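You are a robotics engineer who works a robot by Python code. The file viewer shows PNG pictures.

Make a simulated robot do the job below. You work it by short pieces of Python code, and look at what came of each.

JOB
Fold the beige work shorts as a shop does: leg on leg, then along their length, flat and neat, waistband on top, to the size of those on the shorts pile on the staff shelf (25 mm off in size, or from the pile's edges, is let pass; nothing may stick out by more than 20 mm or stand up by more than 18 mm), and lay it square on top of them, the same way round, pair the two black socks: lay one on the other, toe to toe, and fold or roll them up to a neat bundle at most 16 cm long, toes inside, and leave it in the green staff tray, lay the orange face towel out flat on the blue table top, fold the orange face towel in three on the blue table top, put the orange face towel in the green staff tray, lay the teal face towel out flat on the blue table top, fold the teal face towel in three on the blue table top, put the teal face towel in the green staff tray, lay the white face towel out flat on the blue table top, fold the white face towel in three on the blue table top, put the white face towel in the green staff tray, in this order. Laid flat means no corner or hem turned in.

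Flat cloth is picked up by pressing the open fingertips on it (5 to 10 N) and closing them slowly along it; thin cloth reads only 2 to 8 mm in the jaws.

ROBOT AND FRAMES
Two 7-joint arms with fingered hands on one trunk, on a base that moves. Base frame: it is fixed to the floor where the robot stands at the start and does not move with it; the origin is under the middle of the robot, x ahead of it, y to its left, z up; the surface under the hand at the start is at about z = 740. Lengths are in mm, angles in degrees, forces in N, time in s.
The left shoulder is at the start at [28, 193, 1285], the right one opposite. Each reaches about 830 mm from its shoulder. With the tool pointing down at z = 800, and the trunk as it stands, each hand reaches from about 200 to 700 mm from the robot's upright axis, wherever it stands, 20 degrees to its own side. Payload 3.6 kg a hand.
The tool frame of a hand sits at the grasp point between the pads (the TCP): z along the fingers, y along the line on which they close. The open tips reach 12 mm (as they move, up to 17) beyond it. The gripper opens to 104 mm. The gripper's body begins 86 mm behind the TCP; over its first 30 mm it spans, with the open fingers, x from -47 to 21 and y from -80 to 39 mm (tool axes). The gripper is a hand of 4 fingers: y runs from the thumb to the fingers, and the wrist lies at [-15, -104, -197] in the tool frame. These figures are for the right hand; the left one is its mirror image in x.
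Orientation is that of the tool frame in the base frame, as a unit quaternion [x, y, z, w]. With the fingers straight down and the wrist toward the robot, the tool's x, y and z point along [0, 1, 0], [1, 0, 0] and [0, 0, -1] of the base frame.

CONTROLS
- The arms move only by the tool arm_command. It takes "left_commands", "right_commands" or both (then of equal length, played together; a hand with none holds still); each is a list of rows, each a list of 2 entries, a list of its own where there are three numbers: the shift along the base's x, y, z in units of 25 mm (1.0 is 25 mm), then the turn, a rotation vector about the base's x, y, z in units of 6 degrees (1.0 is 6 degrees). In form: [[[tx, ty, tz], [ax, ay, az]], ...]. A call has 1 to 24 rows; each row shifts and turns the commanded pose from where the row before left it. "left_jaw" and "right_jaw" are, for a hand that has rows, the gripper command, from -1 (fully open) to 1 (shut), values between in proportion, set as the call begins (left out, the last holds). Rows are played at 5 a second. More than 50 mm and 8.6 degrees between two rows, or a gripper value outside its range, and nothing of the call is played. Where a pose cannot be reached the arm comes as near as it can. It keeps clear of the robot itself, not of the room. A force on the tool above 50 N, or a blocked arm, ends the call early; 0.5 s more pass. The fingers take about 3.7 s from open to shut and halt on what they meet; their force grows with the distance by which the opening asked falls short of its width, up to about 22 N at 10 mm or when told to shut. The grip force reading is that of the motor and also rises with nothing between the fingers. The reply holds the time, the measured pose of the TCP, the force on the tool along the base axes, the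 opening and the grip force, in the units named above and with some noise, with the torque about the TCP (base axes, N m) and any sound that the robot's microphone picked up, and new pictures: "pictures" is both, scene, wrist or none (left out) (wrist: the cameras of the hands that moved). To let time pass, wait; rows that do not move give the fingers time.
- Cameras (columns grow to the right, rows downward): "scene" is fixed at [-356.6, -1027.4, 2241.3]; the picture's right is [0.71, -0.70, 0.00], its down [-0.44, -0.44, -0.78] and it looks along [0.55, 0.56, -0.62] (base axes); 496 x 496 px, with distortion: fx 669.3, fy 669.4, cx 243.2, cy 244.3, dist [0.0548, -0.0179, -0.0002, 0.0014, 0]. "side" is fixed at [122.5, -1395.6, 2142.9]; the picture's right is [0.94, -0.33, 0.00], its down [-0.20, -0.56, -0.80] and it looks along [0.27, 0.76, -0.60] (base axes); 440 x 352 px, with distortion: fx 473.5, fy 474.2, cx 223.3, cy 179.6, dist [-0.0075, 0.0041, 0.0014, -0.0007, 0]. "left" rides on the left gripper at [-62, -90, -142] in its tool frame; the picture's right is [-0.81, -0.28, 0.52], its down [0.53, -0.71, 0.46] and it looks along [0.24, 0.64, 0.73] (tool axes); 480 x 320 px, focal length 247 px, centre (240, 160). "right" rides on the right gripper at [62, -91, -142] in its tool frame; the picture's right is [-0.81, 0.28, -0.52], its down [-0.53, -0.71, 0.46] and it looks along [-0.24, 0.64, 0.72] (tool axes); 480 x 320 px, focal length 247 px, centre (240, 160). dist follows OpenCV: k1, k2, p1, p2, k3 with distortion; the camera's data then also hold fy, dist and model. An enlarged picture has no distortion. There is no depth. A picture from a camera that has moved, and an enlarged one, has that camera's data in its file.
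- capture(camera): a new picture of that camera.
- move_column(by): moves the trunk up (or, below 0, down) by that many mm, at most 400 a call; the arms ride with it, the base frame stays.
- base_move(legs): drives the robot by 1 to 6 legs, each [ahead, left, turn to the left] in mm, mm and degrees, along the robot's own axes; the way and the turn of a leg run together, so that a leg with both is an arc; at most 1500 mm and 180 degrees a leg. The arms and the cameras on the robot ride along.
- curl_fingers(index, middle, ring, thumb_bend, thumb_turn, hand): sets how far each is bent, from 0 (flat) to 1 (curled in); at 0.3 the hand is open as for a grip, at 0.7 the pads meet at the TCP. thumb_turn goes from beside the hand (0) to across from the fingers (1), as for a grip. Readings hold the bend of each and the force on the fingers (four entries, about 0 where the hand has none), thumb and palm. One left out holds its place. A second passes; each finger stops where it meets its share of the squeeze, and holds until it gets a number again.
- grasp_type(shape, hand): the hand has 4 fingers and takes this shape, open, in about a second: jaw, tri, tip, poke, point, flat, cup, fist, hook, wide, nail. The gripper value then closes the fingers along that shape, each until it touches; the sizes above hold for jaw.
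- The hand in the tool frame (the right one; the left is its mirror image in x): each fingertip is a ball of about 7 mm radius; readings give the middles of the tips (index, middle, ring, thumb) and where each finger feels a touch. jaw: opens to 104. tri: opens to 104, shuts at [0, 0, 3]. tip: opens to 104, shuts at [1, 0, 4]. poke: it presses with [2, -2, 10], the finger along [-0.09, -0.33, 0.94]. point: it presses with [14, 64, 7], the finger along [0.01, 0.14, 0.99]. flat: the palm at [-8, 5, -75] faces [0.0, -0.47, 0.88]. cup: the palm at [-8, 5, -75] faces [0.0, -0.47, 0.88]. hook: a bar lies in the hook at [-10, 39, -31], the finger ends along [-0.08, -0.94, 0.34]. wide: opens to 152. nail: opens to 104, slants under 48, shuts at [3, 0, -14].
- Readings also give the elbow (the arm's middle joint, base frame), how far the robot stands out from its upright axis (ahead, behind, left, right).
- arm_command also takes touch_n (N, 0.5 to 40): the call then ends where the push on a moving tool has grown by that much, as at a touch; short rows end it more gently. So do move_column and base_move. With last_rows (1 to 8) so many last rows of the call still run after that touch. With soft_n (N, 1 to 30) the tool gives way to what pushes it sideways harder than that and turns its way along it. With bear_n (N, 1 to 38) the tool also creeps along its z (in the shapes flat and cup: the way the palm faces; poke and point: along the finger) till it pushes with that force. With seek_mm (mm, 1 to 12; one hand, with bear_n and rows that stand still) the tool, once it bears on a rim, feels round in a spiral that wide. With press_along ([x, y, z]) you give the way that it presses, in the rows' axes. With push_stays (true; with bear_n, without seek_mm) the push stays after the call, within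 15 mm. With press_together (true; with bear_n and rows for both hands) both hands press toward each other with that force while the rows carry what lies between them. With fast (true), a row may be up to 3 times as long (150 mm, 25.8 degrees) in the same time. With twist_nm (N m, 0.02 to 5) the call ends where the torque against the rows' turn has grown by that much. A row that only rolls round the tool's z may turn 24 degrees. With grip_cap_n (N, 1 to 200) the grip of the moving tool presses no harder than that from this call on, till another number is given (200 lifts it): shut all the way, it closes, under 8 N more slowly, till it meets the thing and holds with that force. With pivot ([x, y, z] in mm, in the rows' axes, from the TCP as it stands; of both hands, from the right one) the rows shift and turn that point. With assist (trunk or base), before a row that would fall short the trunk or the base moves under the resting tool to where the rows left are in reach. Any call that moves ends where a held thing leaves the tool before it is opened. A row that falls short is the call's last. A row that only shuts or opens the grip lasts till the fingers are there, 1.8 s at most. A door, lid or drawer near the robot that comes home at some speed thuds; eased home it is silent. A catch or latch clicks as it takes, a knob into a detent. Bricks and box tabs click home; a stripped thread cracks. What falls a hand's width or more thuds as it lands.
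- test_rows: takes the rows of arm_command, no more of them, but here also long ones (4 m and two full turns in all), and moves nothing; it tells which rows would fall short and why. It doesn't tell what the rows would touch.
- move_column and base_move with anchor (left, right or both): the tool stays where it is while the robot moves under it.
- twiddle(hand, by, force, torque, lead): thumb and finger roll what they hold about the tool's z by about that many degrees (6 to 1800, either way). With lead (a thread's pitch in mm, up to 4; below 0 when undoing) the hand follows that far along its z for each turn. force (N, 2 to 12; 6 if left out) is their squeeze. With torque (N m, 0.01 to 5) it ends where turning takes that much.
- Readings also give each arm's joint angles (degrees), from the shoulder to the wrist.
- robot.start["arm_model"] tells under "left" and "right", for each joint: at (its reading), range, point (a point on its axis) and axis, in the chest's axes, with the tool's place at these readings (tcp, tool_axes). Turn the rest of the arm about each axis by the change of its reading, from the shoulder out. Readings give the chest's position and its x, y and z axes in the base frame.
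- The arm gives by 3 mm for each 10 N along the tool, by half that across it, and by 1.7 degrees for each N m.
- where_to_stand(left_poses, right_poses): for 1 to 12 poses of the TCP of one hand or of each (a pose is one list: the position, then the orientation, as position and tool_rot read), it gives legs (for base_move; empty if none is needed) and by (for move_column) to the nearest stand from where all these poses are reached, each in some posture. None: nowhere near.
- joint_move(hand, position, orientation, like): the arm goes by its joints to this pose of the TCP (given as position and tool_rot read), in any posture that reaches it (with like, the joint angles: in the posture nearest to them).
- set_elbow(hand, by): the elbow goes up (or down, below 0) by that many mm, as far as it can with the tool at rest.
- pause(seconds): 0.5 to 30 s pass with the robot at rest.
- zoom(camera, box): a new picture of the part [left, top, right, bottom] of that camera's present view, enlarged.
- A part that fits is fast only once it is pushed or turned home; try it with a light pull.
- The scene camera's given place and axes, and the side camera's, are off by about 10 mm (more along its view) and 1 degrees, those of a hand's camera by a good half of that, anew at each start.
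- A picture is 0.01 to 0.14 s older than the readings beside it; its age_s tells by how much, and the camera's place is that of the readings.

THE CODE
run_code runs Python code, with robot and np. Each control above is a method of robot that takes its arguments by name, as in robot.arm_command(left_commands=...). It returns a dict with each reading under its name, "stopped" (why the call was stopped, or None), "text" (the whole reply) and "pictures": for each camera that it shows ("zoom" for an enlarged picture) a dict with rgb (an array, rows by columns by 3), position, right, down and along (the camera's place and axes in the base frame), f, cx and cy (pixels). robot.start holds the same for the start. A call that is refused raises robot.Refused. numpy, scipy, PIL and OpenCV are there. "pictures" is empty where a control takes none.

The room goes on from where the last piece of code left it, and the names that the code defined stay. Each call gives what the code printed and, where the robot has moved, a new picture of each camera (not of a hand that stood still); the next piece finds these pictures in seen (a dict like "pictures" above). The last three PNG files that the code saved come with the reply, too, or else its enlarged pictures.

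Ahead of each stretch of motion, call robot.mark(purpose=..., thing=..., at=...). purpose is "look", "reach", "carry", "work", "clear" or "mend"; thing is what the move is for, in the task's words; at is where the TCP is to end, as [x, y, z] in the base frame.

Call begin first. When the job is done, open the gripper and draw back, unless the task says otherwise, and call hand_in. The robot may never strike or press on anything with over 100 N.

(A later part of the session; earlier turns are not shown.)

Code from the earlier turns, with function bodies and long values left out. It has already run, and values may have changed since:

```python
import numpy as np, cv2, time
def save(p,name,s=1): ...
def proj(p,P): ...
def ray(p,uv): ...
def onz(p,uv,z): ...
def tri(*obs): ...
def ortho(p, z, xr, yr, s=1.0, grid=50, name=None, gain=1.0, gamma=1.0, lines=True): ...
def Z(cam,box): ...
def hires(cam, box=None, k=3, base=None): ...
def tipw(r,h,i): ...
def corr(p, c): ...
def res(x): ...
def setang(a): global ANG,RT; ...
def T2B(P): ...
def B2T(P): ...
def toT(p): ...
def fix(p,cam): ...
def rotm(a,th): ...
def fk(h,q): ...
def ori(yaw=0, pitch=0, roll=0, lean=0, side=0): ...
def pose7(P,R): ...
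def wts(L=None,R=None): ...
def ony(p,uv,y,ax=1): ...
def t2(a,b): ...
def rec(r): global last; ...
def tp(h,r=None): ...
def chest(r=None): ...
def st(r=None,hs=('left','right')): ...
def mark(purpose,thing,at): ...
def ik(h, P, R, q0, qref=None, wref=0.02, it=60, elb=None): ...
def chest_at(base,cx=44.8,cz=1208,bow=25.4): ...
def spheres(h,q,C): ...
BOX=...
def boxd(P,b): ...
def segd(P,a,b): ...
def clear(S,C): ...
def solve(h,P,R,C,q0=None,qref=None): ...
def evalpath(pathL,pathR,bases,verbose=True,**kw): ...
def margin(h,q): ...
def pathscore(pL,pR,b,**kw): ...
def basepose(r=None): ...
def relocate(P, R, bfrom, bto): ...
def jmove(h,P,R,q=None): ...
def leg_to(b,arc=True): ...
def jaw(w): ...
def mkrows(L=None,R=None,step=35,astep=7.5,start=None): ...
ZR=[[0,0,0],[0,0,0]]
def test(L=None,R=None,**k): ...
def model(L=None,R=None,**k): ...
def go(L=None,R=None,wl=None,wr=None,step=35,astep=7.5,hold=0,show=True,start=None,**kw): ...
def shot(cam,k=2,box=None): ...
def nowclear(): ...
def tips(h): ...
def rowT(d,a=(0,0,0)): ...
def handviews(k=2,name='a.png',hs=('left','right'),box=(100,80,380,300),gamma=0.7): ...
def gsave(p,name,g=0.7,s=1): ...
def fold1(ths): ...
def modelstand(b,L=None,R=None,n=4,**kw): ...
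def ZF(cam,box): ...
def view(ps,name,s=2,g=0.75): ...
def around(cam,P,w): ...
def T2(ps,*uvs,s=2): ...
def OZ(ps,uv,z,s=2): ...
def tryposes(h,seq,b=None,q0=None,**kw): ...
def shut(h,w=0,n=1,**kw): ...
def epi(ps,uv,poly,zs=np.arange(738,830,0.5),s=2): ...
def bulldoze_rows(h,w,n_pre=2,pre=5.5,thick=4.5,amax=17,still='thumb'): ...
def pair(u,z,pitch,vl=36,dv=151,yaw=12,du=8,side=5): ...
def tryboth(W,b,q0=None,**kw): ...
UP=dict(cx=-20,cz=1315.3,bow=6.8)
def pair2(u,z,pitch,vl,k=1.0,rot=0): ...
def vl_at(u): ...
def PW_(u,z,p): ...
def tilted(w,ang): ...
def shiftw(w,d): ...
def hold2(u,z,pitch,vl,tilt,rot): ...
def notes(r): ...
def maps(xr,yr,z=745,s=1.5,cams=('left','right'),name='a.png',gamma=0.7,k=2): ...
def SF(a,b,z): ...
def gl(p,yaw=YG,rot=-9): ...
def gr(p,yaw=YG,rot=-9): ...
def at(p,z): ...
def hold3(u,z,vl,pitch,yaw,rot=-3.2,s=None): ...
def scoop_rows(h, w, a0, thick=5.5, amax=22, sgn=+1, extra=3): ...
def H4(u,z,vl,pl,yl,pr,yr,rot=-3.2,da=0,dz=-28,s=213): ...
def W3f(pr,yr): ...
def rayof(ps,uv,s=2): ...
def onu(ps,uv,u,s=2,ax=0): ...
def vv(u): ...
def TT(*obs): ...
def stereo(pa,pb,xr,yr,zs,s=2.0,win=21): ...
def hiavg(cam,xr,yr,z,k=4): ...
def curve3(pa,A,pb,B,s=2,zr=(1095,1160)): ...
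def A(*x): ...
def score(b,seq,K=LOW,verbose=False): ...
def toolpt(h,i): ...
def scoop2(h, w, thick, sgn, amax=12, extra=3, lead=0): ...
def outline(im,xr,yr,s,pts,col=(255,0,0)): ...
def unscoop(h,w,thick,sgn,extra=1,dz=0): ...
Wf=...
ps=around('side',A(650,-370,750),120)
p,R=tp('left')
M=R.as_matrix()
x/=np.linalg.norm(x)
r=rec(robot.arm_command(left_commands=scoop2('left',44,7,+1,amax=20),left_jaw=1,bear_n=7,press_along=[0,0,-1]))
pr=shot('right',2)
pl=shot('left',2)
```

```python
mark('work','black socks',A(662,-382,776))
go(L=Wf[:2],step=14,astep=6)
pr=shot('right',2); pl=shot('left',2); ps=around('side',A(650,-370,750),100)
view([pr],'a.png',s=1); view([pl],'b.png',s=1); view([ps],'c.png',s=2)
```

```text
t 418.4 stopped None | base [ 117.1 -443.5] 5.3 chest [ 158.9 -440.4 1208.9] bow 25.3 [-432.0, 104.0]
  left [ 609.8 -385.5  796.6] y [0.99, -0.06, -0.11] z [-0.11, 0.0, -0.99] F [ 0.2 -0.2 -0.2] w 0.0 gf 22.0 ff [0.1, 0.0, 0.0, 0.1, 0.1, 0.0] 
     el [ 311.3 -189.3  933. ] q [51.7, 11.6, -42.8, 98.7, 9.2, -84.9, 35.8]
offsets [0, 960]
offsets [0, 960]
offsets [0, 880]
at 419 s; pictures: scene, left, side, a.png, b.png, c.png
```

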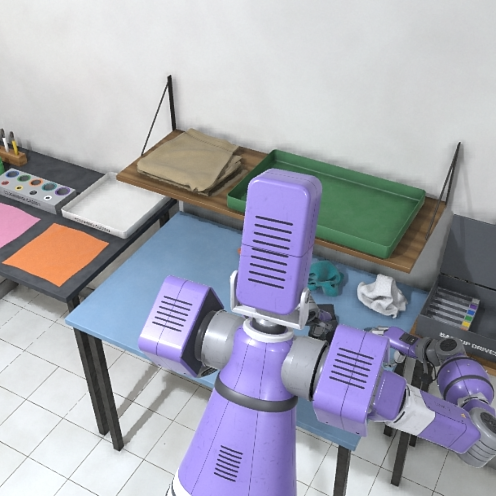

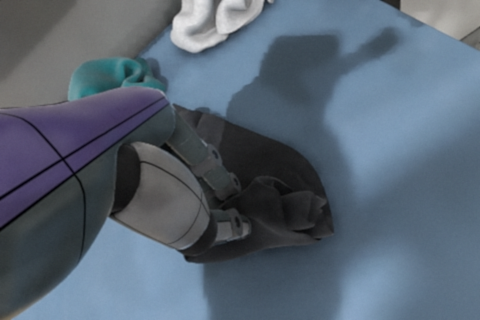

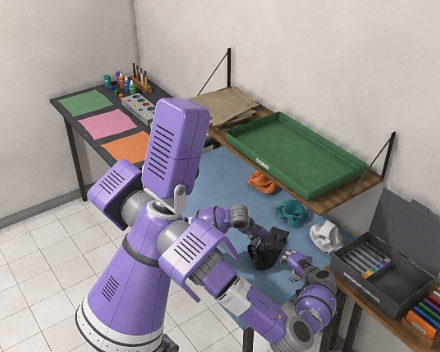

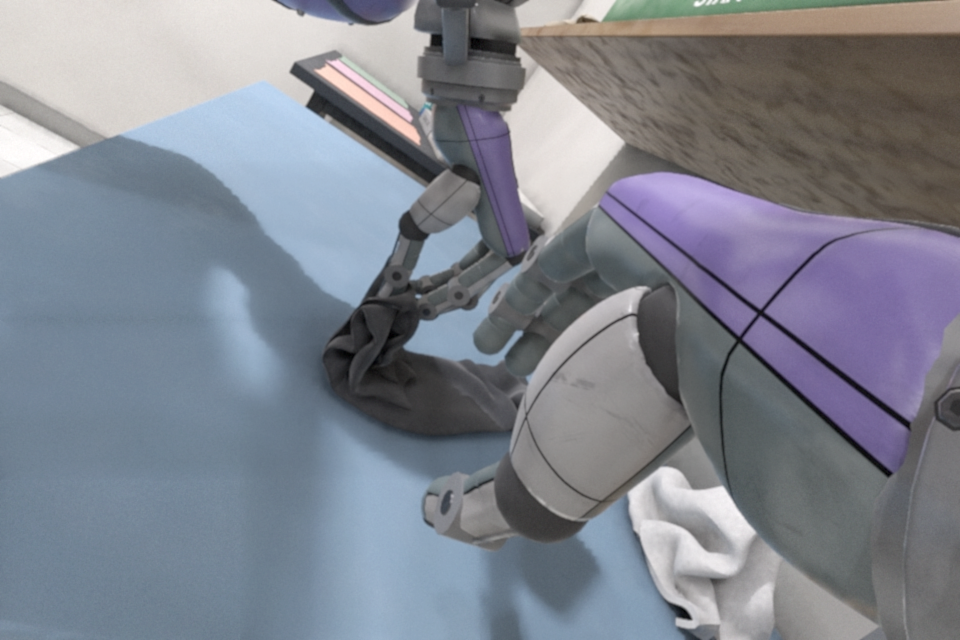

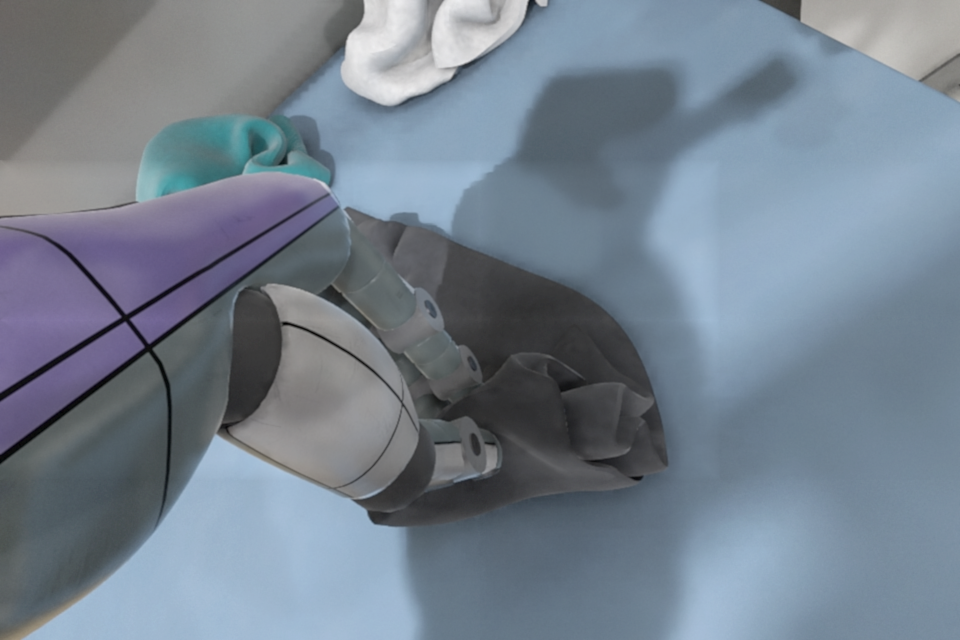

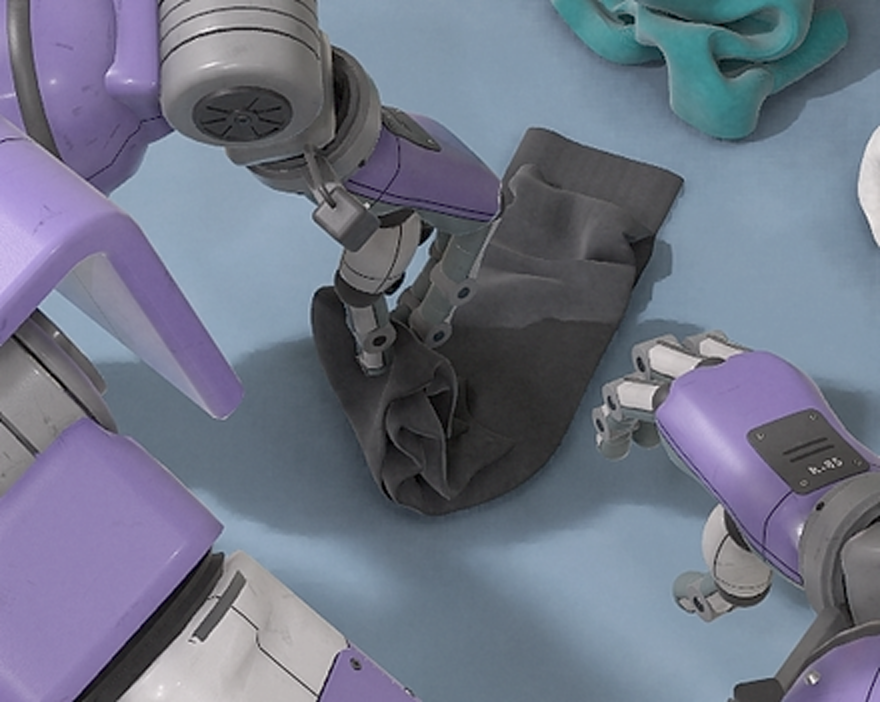

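```python
for uv in [(430,515),(520,485),(590,400),(683,178),(530,128)]:
    print(uv, np.round(onz(ps,(uv[0]/2,uv[1]/2),743)))
print(np.round(TT((ps,(320/2,290/2)),(pl,(372,522)))[0]) if isinstance(TT((ps,(320/2,290/2)),(pl,(372,522))),tuple) else TT((ps,(320/2,290/2)),(pl,(372,522))))
print(TT((ps,(386/2,495/2)),(pl,(640,478)),(pr,(325,358))))
model(L=Wf[2:4])
```

```text
(430, 515) [ 585. -439.  743.]
(520, 485) [ 629. -450.  743.]
(590, 400) [ 689. -430.  743.]
(683, 178) [ 825. -346.  743.]
(530, 128) [ 789. -274.  743.]
[ 466. -446.  998.]
(array([ 490.1, -441.8,  907.4]), array([54.5, 58.8, 88.8]))
model left env (21, 'table', 9, 4) body 126 err 0 jm 19 q [72.0, -4.0, -33.0, 52.0, 18.0, -90.0, 38.0]
at 419 s; pictures: none, as the robot has not moved
```

```python
go(L=Wf[2:4],step=14,astep=6)
pr=shot('right',2); pl=shot('left',2); ps=around('side',A(650,-370,750),100)
view([pr],'a.png',s=1); view([pl],'b.png',s=1); view([ps],'c.png',s=2); print(tips('left'))
```

```text
t 420.2 stopped None | base [ 117.1 -443.5] 5.3 chest [ 158.8 -440.4 1208.8] bow 25.3 [-432.0, 104.0]
  left [ 662.1 -381.5  776.7] y [0.82, 0.22, -0.53] z [-0.51, -0.13, -0.85] F [ 0.1 -0.8 -0.2] w 0.0 gf 22.1 ff [0.1, 0.0, 0.0, 0.1, 0.0, 0.1] 
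     el [ 407.4 -251.1 1009. ] q [73.5, -1.6, -39.1, 52.0, 23.6, -89.5, 40.2]
offsets [0, 960]
offsets [0, 960]
offsets [0, 880]
[[ 665.7 -385.8  771. ]
 [ 661.1 -371.4  771.3]
 [ 654.9 -354.2  777. ]
 [ 651.6 -383.9  779.9]]
at 420 s; pictures: scene, left, side, a.png, b.png, c.png
```

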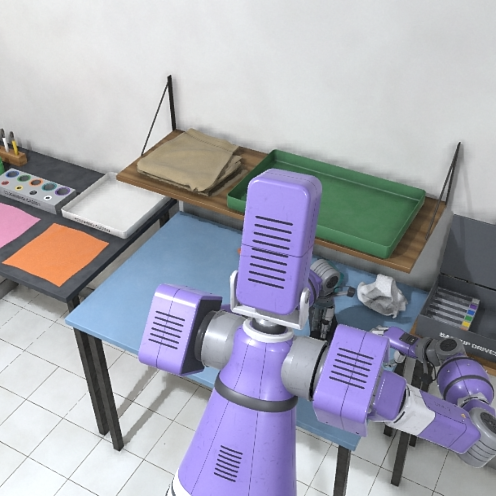

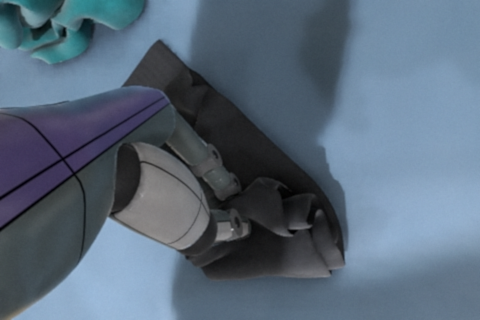

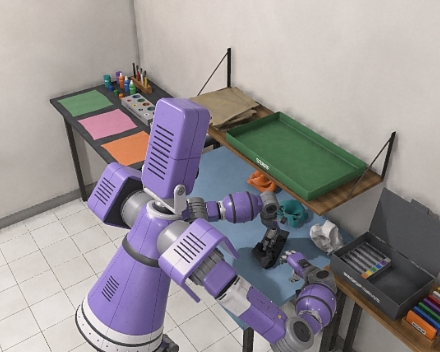

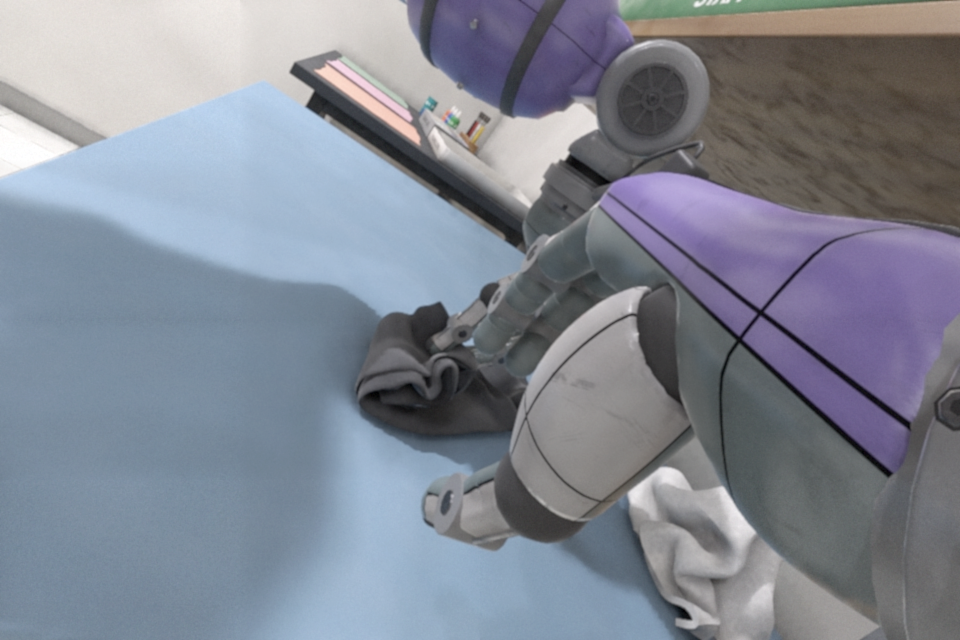

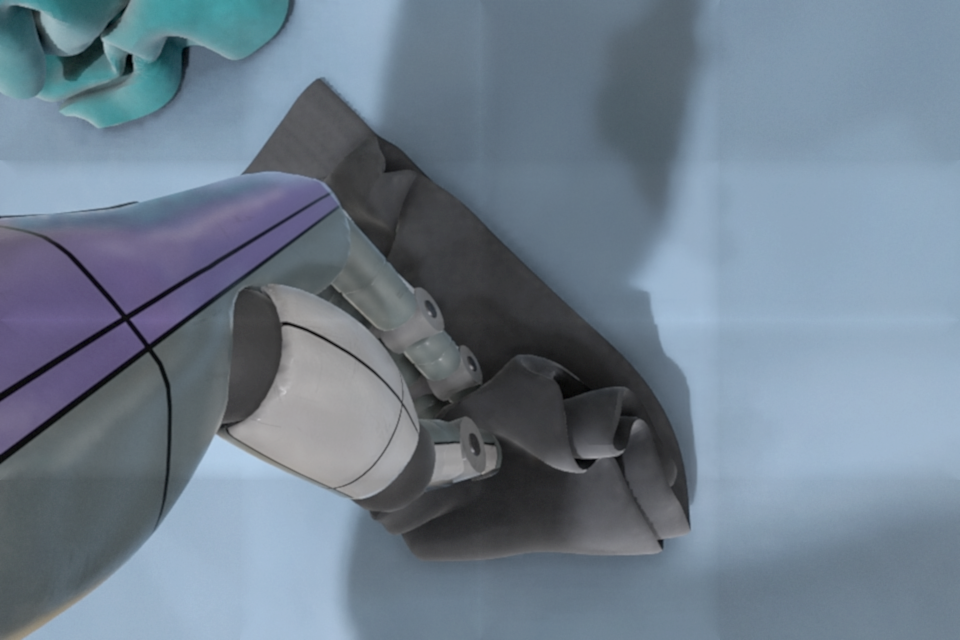

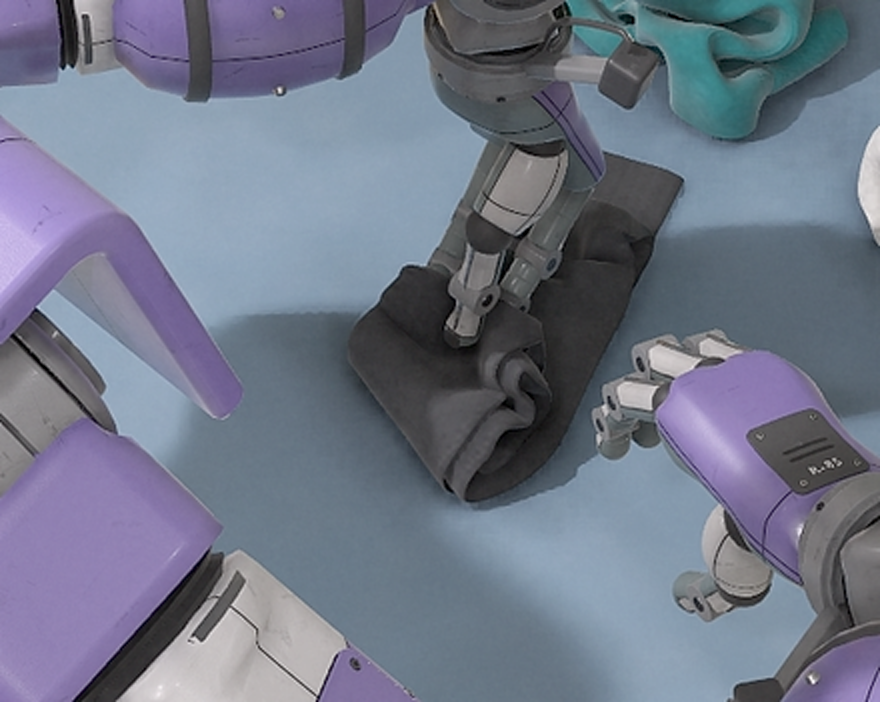

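```python
def T3(a,b,c):
    o=[]
    if a: o.append((ps,(a[0]/2,a[1]/2)))
    if b: o.append((pl,b))
    if c: o.append((pr,c))
    return TT(*o)
print(pl['rgb'].shape,pr['rgb'].shape)
print('c2 left',T3((350,345),(415,555),(385,315)))
print('c2 right',T3((448,490),(660,550),(358,388)))
print('flap left front',T3((405,268),(375,515),(440,303)))
print('flap right front',T3((543,335),(530,358),None))
ortho(ps,765,(560,850),(-490,-250),s=3,name='a.png',gamma=0.7)
ortho(pl,765,(560,850),(-490,-250),s=3,name='b.png',gamma=0.7)
```

```text
(640, 960, 3) (640, 960, 3)
c2 left (array([ 555.4, -400.1,  889. ]), array([ 77.7, 137.7, 115.6]))
c2 right (array([ 561.5, -408.2,  865.7]), array([ 61.8, 135. , 115. ]))
flap left front (array([ 561.4, -403.6,  901. ]), array([ 77.2, 129.3, 113.5]))
flap right front (array([ 793. , -188.2,  651.2]), array([75.9, 75.9]))
at 420 s; pictures: a.png, b.png
```

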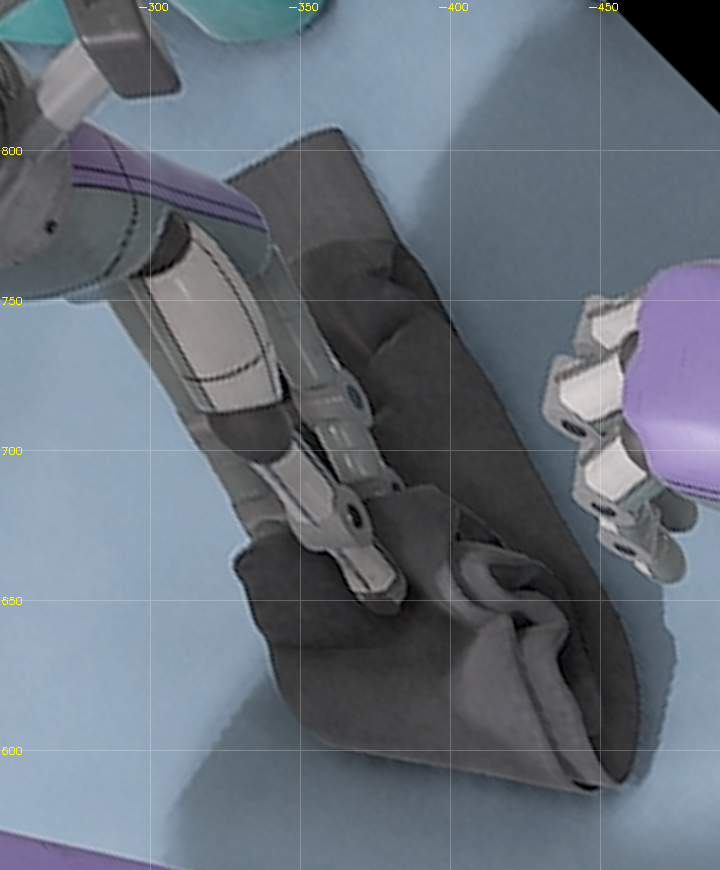

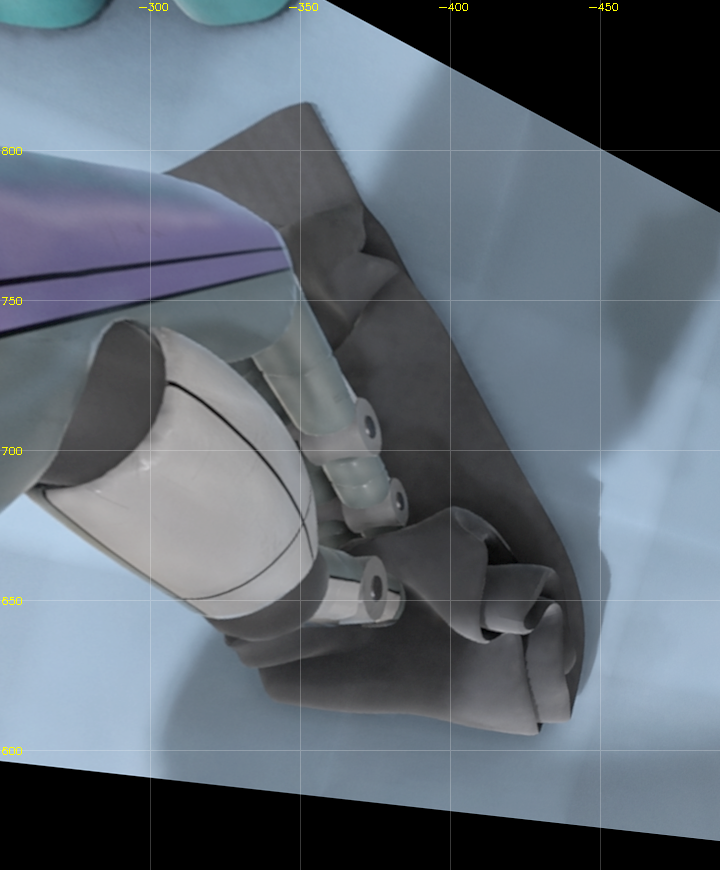

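```python
def TU(*obs):
    X,e=tri(*obs); return np.round(X,1),np.round(e,1)
Ra=ori(22,pitch=-30); Pa=A(673,-381,771)
ya=Ra.as_matrix()[:,1]
Pb=Pa-ya*10
W=[(Pa,Ra),(Pb,Ra),(A(688,-373,779),ori(22,pitch=-24)),(A(690,-372,812),ori(18,pitch=-8))]
model(L=W,step=10)
```

```text
model left env (19, 'table', 9, 0) body 126 err 0 jm 21 q [66.0, 5.0, -45.0, 77.0, 8.0, -87.0, 54.0]
at 420 s; pictures: none, as the robot has not moved
```

```python
go(L=W[:1],step=8,astep=5,show=False)
mark('clear','black socks',W[-1][0])
go(L=W[1:2],step=2.8,wl=22,hold=1,show=False)
go(L=W[2:],step=10,astep=6)
pr=shot('right',2); pl=shot('left',2); ps=around('side',A(690,-370,750),100)
view([pr],'a.png',s=1); view([pl],'b.png',s=1); view([ps],'c.png',s=2); print(tips('left'))
```

```text
t 424.0 stopped None | base [ 117.1 -443.5] 5.3 chest [ 158.6 -440.4 1209.1] bow 25.3 [-432.0, 104.0]
  left [ 689.8 -372.2  812. ] y [0.94, 0.3, -0.14] z [-0.14, -0.04, -0.99] F [-0.2 -0.2  0. ] w 22.4 gf 0.0 ff [0.0, 0.1, 0.0, 0.0, 0.1, 0.1] 
     el [ 383.  -211.2  984. ] q [67.9, 6.6, -47.7, 76.7, 10.9, -86.2, 55.3]
offsets [0, 960]
offsets [0, 960]
offsets [0, 880]
[[ 707.9 -372.7  805.5]
 [ 703.  -356.   805.4]
 [ 700.3 -340.8  809.6]
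 [ 670.9 -377.8  811.5]]
at 424 s; pictures: scene, left, side, a.png, b.png, c.png
```

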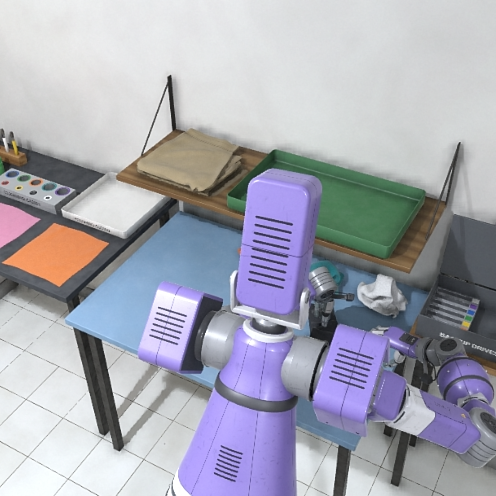

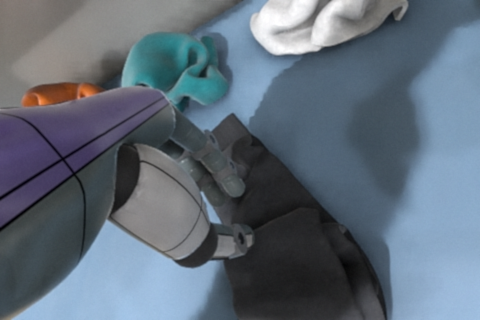

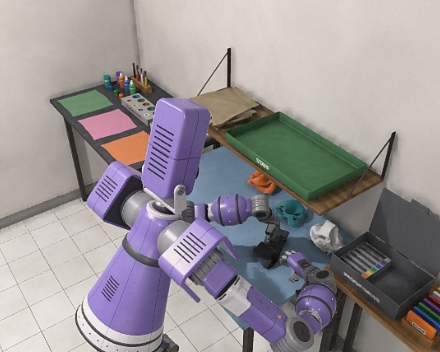

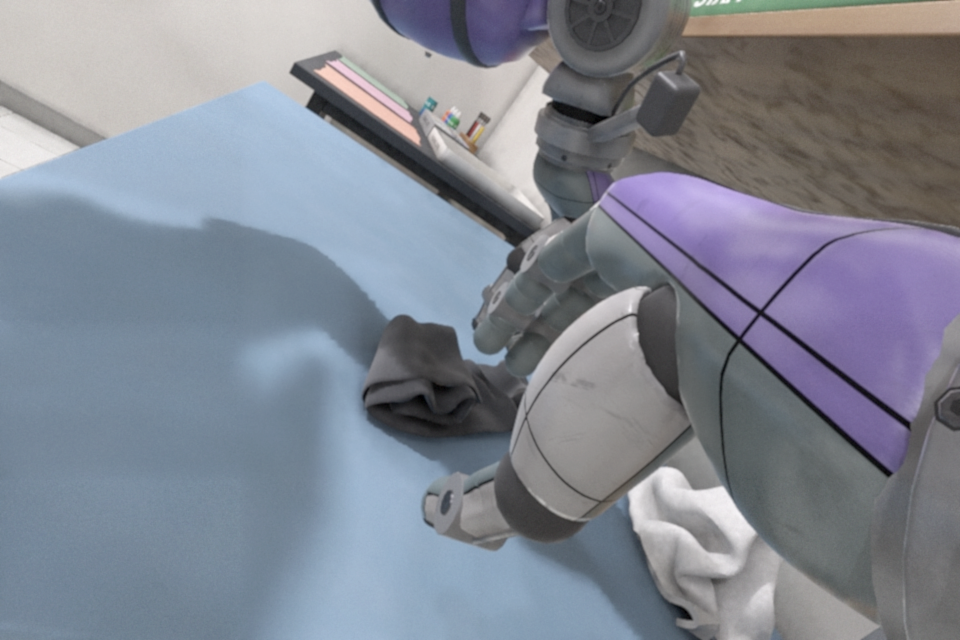

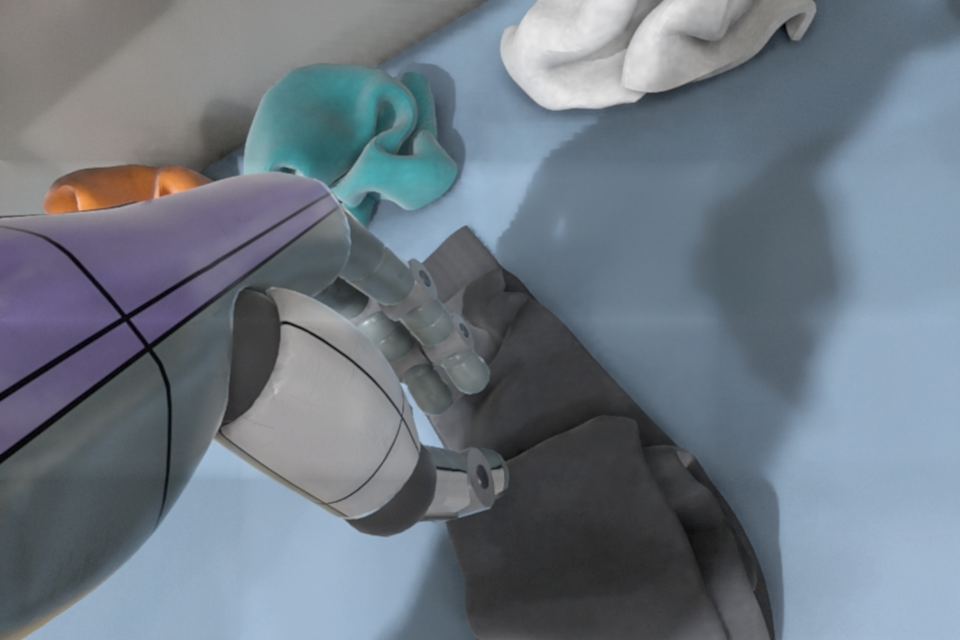

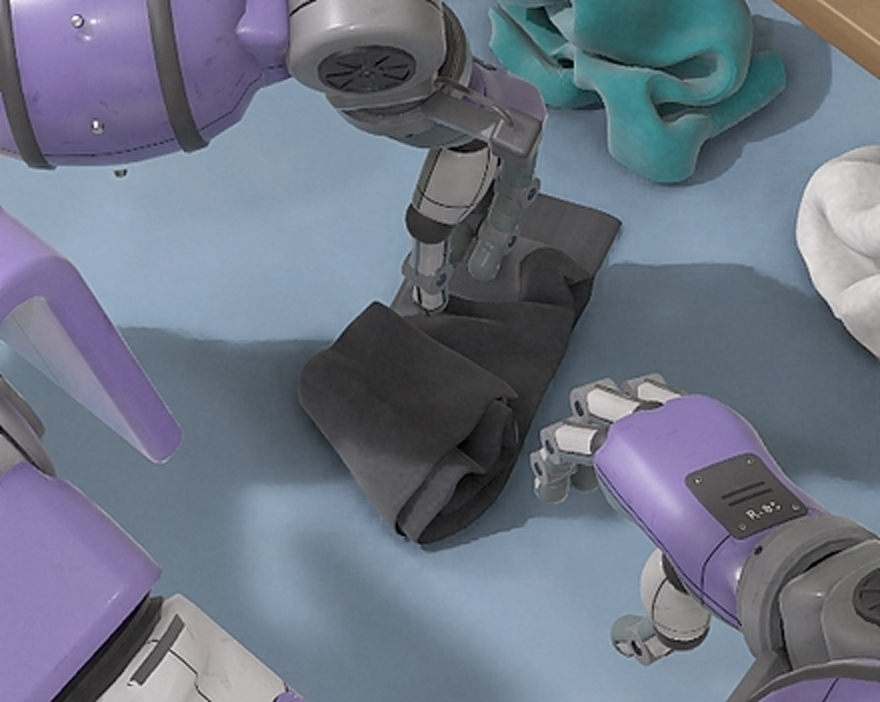

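```python
def T3(a,b,c):
    o=[]
    if a: o.append((ps,(a[0]/2,a[1]/2)))
    if b: o.append((pl,b))
    if c: o.append((pr,c))
    return TU(*o)
print('c2 left',T3((303,370),None,(395,318)))
print('c2 right',T3((402,535),None,(364,398)))
print('flap left front',T3((377,303),None,(452,328)))
print('flap right front',T3((514,392),(635,420),(470,392)))
for uv in [(418,545),(470,530),(510,480),(620,220),(540,196)]: print(uv,np.round(onz(ps,(uv[0]/2,uv[1]/2),743)))
print(BOX if 'BOX' in globals() else None)
ortho(ps,765,(560,850),(-490,-250),s=3,name='a.png',gamma=0.7);
```

```text
c2 left (array([ 620.9, -346.7,  763.6]), array([1.3, 1.3]))
c2 right (array([ 604.6, -438.8,  745. ]), array([0.2, 0.2]))
flap left front (array([ 666.9, -344.5,  778.6]), array([0.9, 0.9]))
flap right front (array([ 685.3, -417.4,  769.8]), array([2.7, 5.9, 8.2]))
(418, 545) [ 608. -446.  743.]
(470, 530) [ 632. -454.  743.]
(510, 480) [ 667. -442.  743.]
(620, 220) [ 826. -345.  743.]
(540, 196) [ 806. -309.  743.]
{'shelf': ([706, -592, 1066], [1045, 370, 1098]), 'tray': ([708, -532, 1084], [1012, -30, 1134]), 'wall': ([1045, -2000, 0], [1200, 2000, 2500]), 'table': ([368, -600, 715], [1030, 378, 741]), 'box': ([765, -1000, 700], [1040, -615, 880]), 'btab': ([735, -1100, 760], [1040, -603, 795]), 'black': ([398, 381, 782], [1040, 1500, 812]), 'wtray': ([700, 395, 810], [1040, 700, 860])}
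at 424 s; pictures: a.png
```

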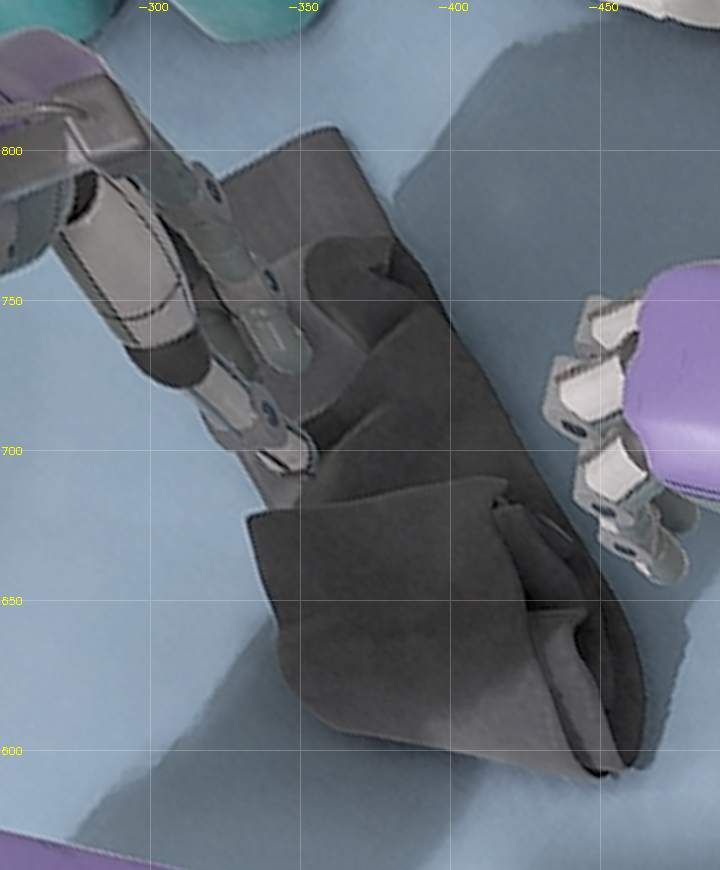

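```python
vS=-108
seq=[(A(760,vS,1325),ori(0,pitch=38)),(A(875,vS,1300),ori(0,pitch=30)),(A(875,vS,1255),ori(0,pitch=25)),(A(845,vS,1248),ori(0,pitch=24)),(A(752,vS,1155),ori(0,pitch=12)),(A(785,vS,1145),ori(0,pitch=-12)),(A(812,vS,1120),ori(0,pitch=-28)),(A(828,vS,1165),ori(0,pitch=-8))]
for b in ([245,-300,0],):
    print(b); tryposes('left',seq,b,np.array([70,30,-40,90,10,-70,40.]),**UP)
```

```text
[245, -300, 0]
   left [760.0, -108.0, 1325.0] e 0 [58, 24, -13, 125, 17, -96, 24] (('tray', 3, 168), 177) el [ 487.1   16.1 1157.1]
   left [875.0, -108.0, 1300.0] e 0 [68, 17, -15, 94, 14, -83, 15] (('tray', 3, 130), 163) el [ 521.2  -24.9 1190.4]
   left [875.0, -108.0, 1255.0] e 0 [64, 17, -15, 92, 15, -83, 15] (('tray', 4, 112), 167) el [ 514.2  -25.3 1175.4]
   left [845.0, -108.0, 1248.0] e 0 [61, 19, -15, 100, 16, -88, 17] (('tray', 4, 116), 172) el [ 503.3  -15.4 1161.5]
   left [752.0, -108.0, 1155.0] e 0 [47, 25, -16, 117, 21, -99, 25] (('tray', 7, 80), 174) el [ 449.5   18.1 1111.4]
   left [785.0, -108.0, 1145.0] e 0 [65, 18, -20, 85, 27, -111, 18] (('tray', 7, 84), 168) el [ 512.5  -18.7 1176.2]
   left [812.0, -108.0, 1120.0] e 0 [77, 7, -13, 50, 16, -109, 6] (('tray', 7, 57), 140) el [ 545.7  -73.4 1232. ]
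   left [828.0, -108.0, 1165.0] e 0 [69, 13, -15, 75, 20, -105, 11] (('tray', 4, 98), 156) el [ 529.1  -45.9 1196.2]

at 424 s; pictures: none, as the robot has not moved
```

```python
Rg=ori(19,pitch=11); yh=A(np.cos(np.radians(19)),np.sin(np.radians(19)),0)
th=A(598,-406,748.5)
Pg=th-Rg.apply([0,-32.5,2.5]); print(Pg)
mark('reach','black socks',Pg)
go(L=[(Pg+A(14,4,50),ori(19,pitch=5)),(Pg+A(0,0,22),Rg)],wl=50,step=20,show=False)
pr=shot('right',2); pl=shot('left',2); print(tips('left'))
view([pr],'a.png',s=1); view([pl],'b.png',s=1)
ortho(pl,752,(560,720),(-470,-320),s=4,name='c.png',gamma=0.7);
```

```text
[ 627.7 -395.8  757.2]
[[ 660.2 -390.3  781.4]
 [ 654.6 -374.2  781.9]
 [ 649.7 -359.   785.1]
 [ 597.  -405.2  770.2]]
offsets [0, 960]
offsets [0, 960]
at 425 s; pictures: scene, left, side, a.png, b.png, c.png
```

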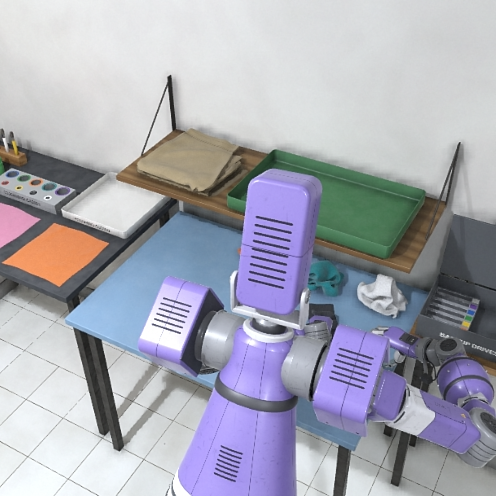

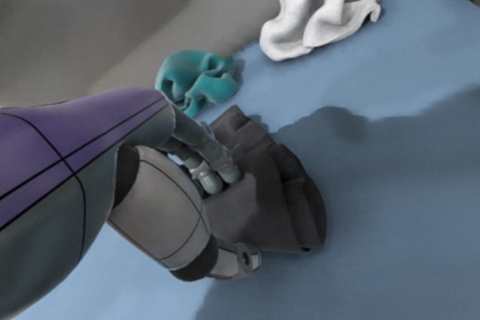

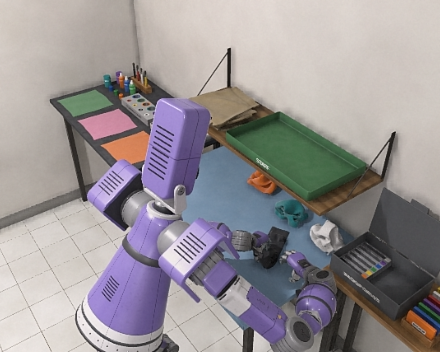

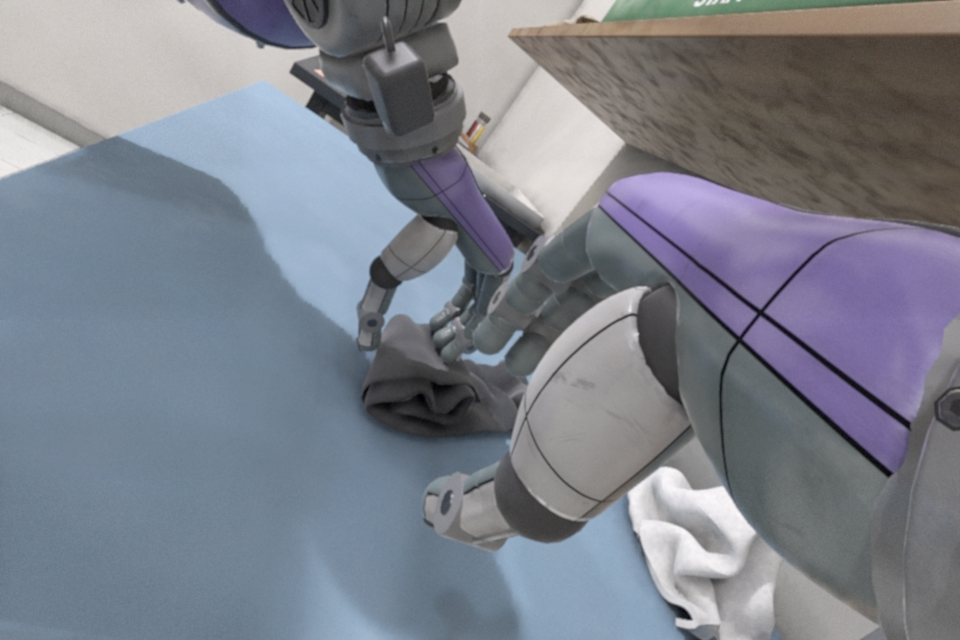

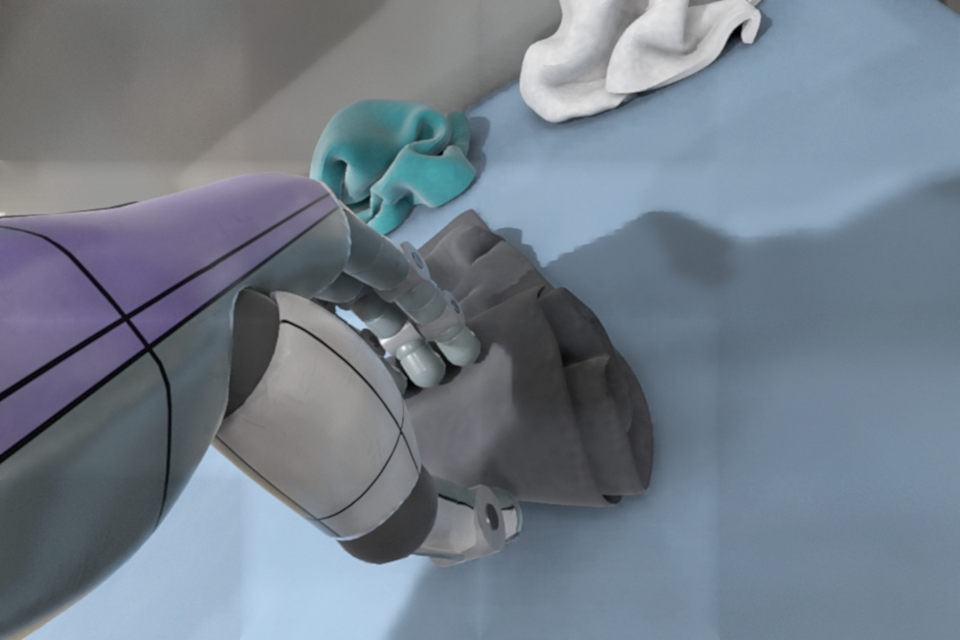

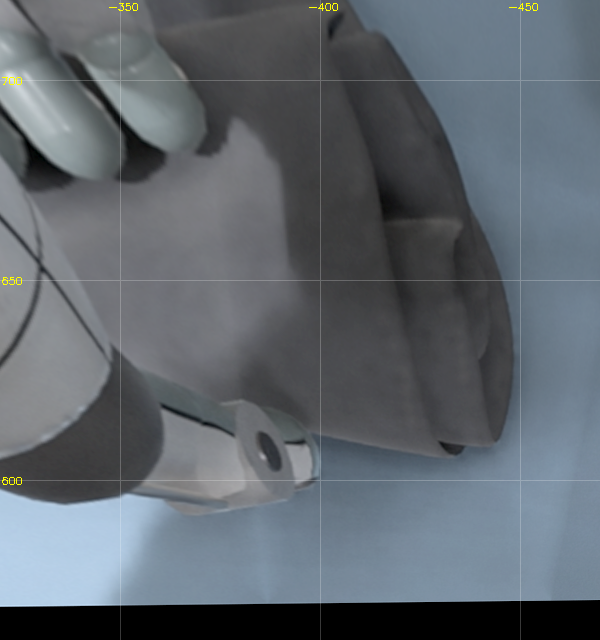

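```python
p,R=tp('left')
go(L=[(A(627.7,-395.8,761),Rg)],step=7,show=False,touch_n=6)
r=rec(robot.arm_command(left_commands=[ZR,ZR,ZR],bear_n=7,press_along=[0,0,-1])); print(notes(r)); st(hs=['left']); print(tips('left'))
pr=shot('right',2); pl=shot('left',2)
view([pr],'a.png',s=1); view([pl],'b.png',s=1)
```

```text
['left_touch: [-, -, -, [-3.5, -37.2, 12.9]]']
t 427.5 stopped None | base [ 117.1 -443.5] 5.3 chest [ 158.4 -440.3 1208.5] bow 25.3 [-432.0, 104.0]
  left [ 628.1 -395.9  758.8] y [0.93, 0.32, 0.2] z [0.19, 0.07, -0.98] F [0.1 0.6 4.8] w 50.4 gf 0.0 ff [0.0, 0.0, 0.1, 0.0, 1.8, 0.1] 
     el [ 312.2 -200.   931. ] q [53.1, 10.7, -61.4, 90.7, -17.3, -81.9, 75.3]
[[ 661.5 -390.9  761.6]
 [ 655.9 -375.   762.1]
 [ 650.2 -359.9  765.1]
 [ 597.6 -405.9  749.4]]
offsets [0, 960]
offsets [0, 960]
at 428 s; pictures: scene, left, side, a.png, b.png
```

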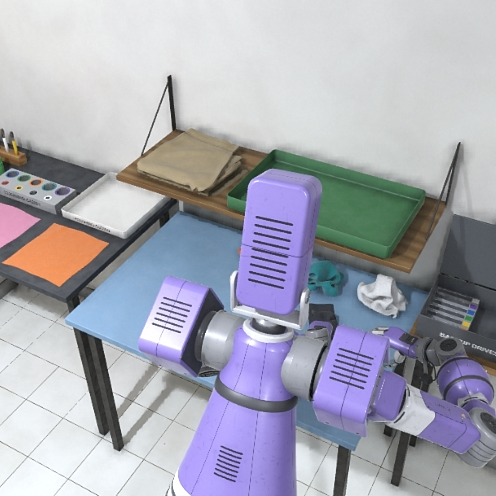

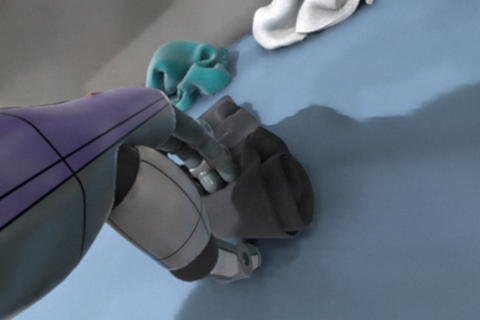

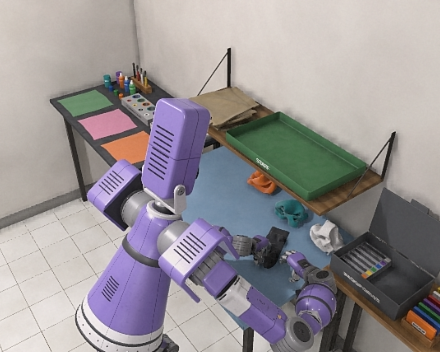

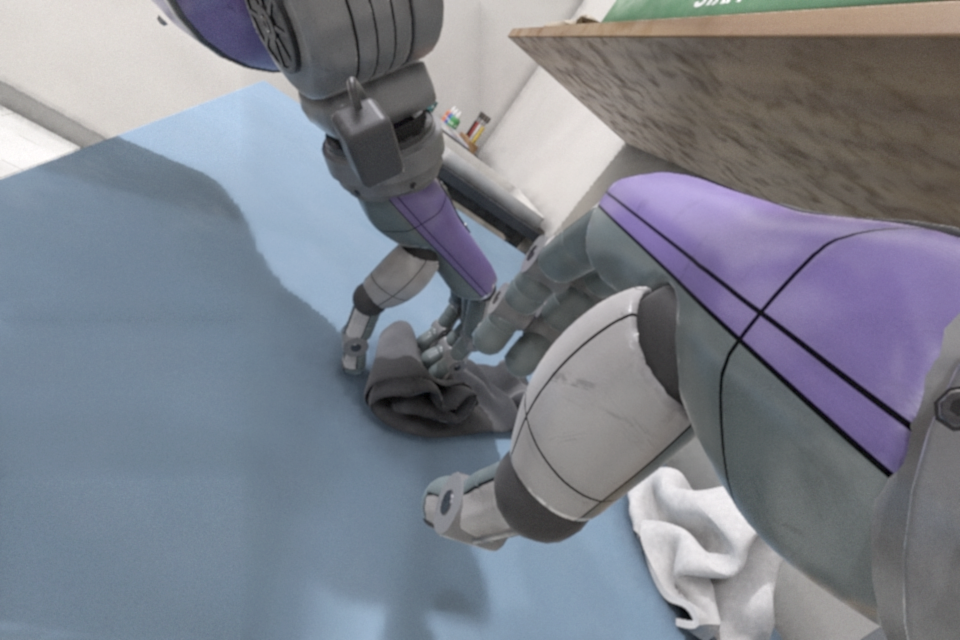

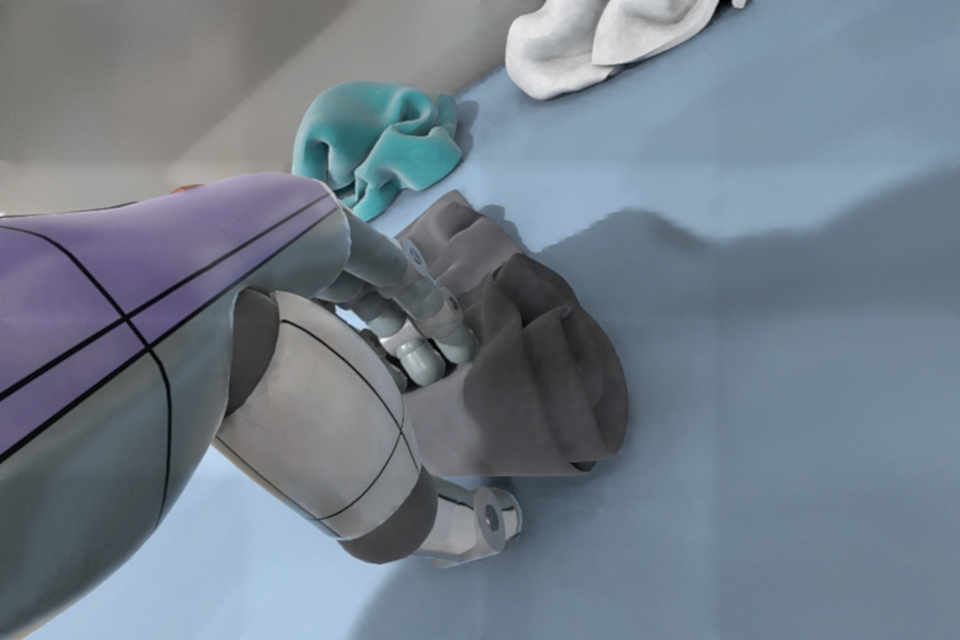

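```python
r=rec(robot.arm_command(left_commands=scoop2('left',50,12,+1,amax=24),left_jaw=1,bear_n=7,press_along=[0,0,-1])); print(notes(r)); print(tips('left'))
mark('carry','black socks',A(812,vS,1120))
p,R=tp('left')
go(L=[(p+A(2,1,30),ori(19,pitch=22)),(p+A(0,3,90),ori(17,pitch=20))],step=16)
pr=shot('right',2); pl=shot('left',2); ps=around('side',A(690,-370,780),110)
view([pr],'a.png',s=1); view([pl],'b.png',s=1); view([ps],'c.png',s=2)
```

```text
[]
[[ 658.6 -392.7  759.9]
 [ 652.5 -376.1  760.6]
 [ 644.4 -362.   762.4]
 [ 637.5 -395.6  752.3]]
t 432.6 stopped None | base [ 117.1 -443.5] 5.3 chest [ 158.8 -440.4 1208.5] bow 25.4 [-431.0, 105.0]
  left [ 651.5 -384.8  849.1] y [0.9, 0.27, 0.34] z [0.32, 0.11, -0.94] F [0.3 0.5 0.1] w 0.0 gf 22.1 ff [0.0, 0.0, 0.0, 0.0, 0.1, 0.0] 
     el [ 328.9 -186.3  943. ] q [56.8, 12.8, -59.2, 101.9, -20.0, -87.7, 68.7]
offsets [0, 960]
offsets [0, 960]
offsets [0, 880]
at 433 s; pictures: scene, left, side, a.png, b.png, c.png
```

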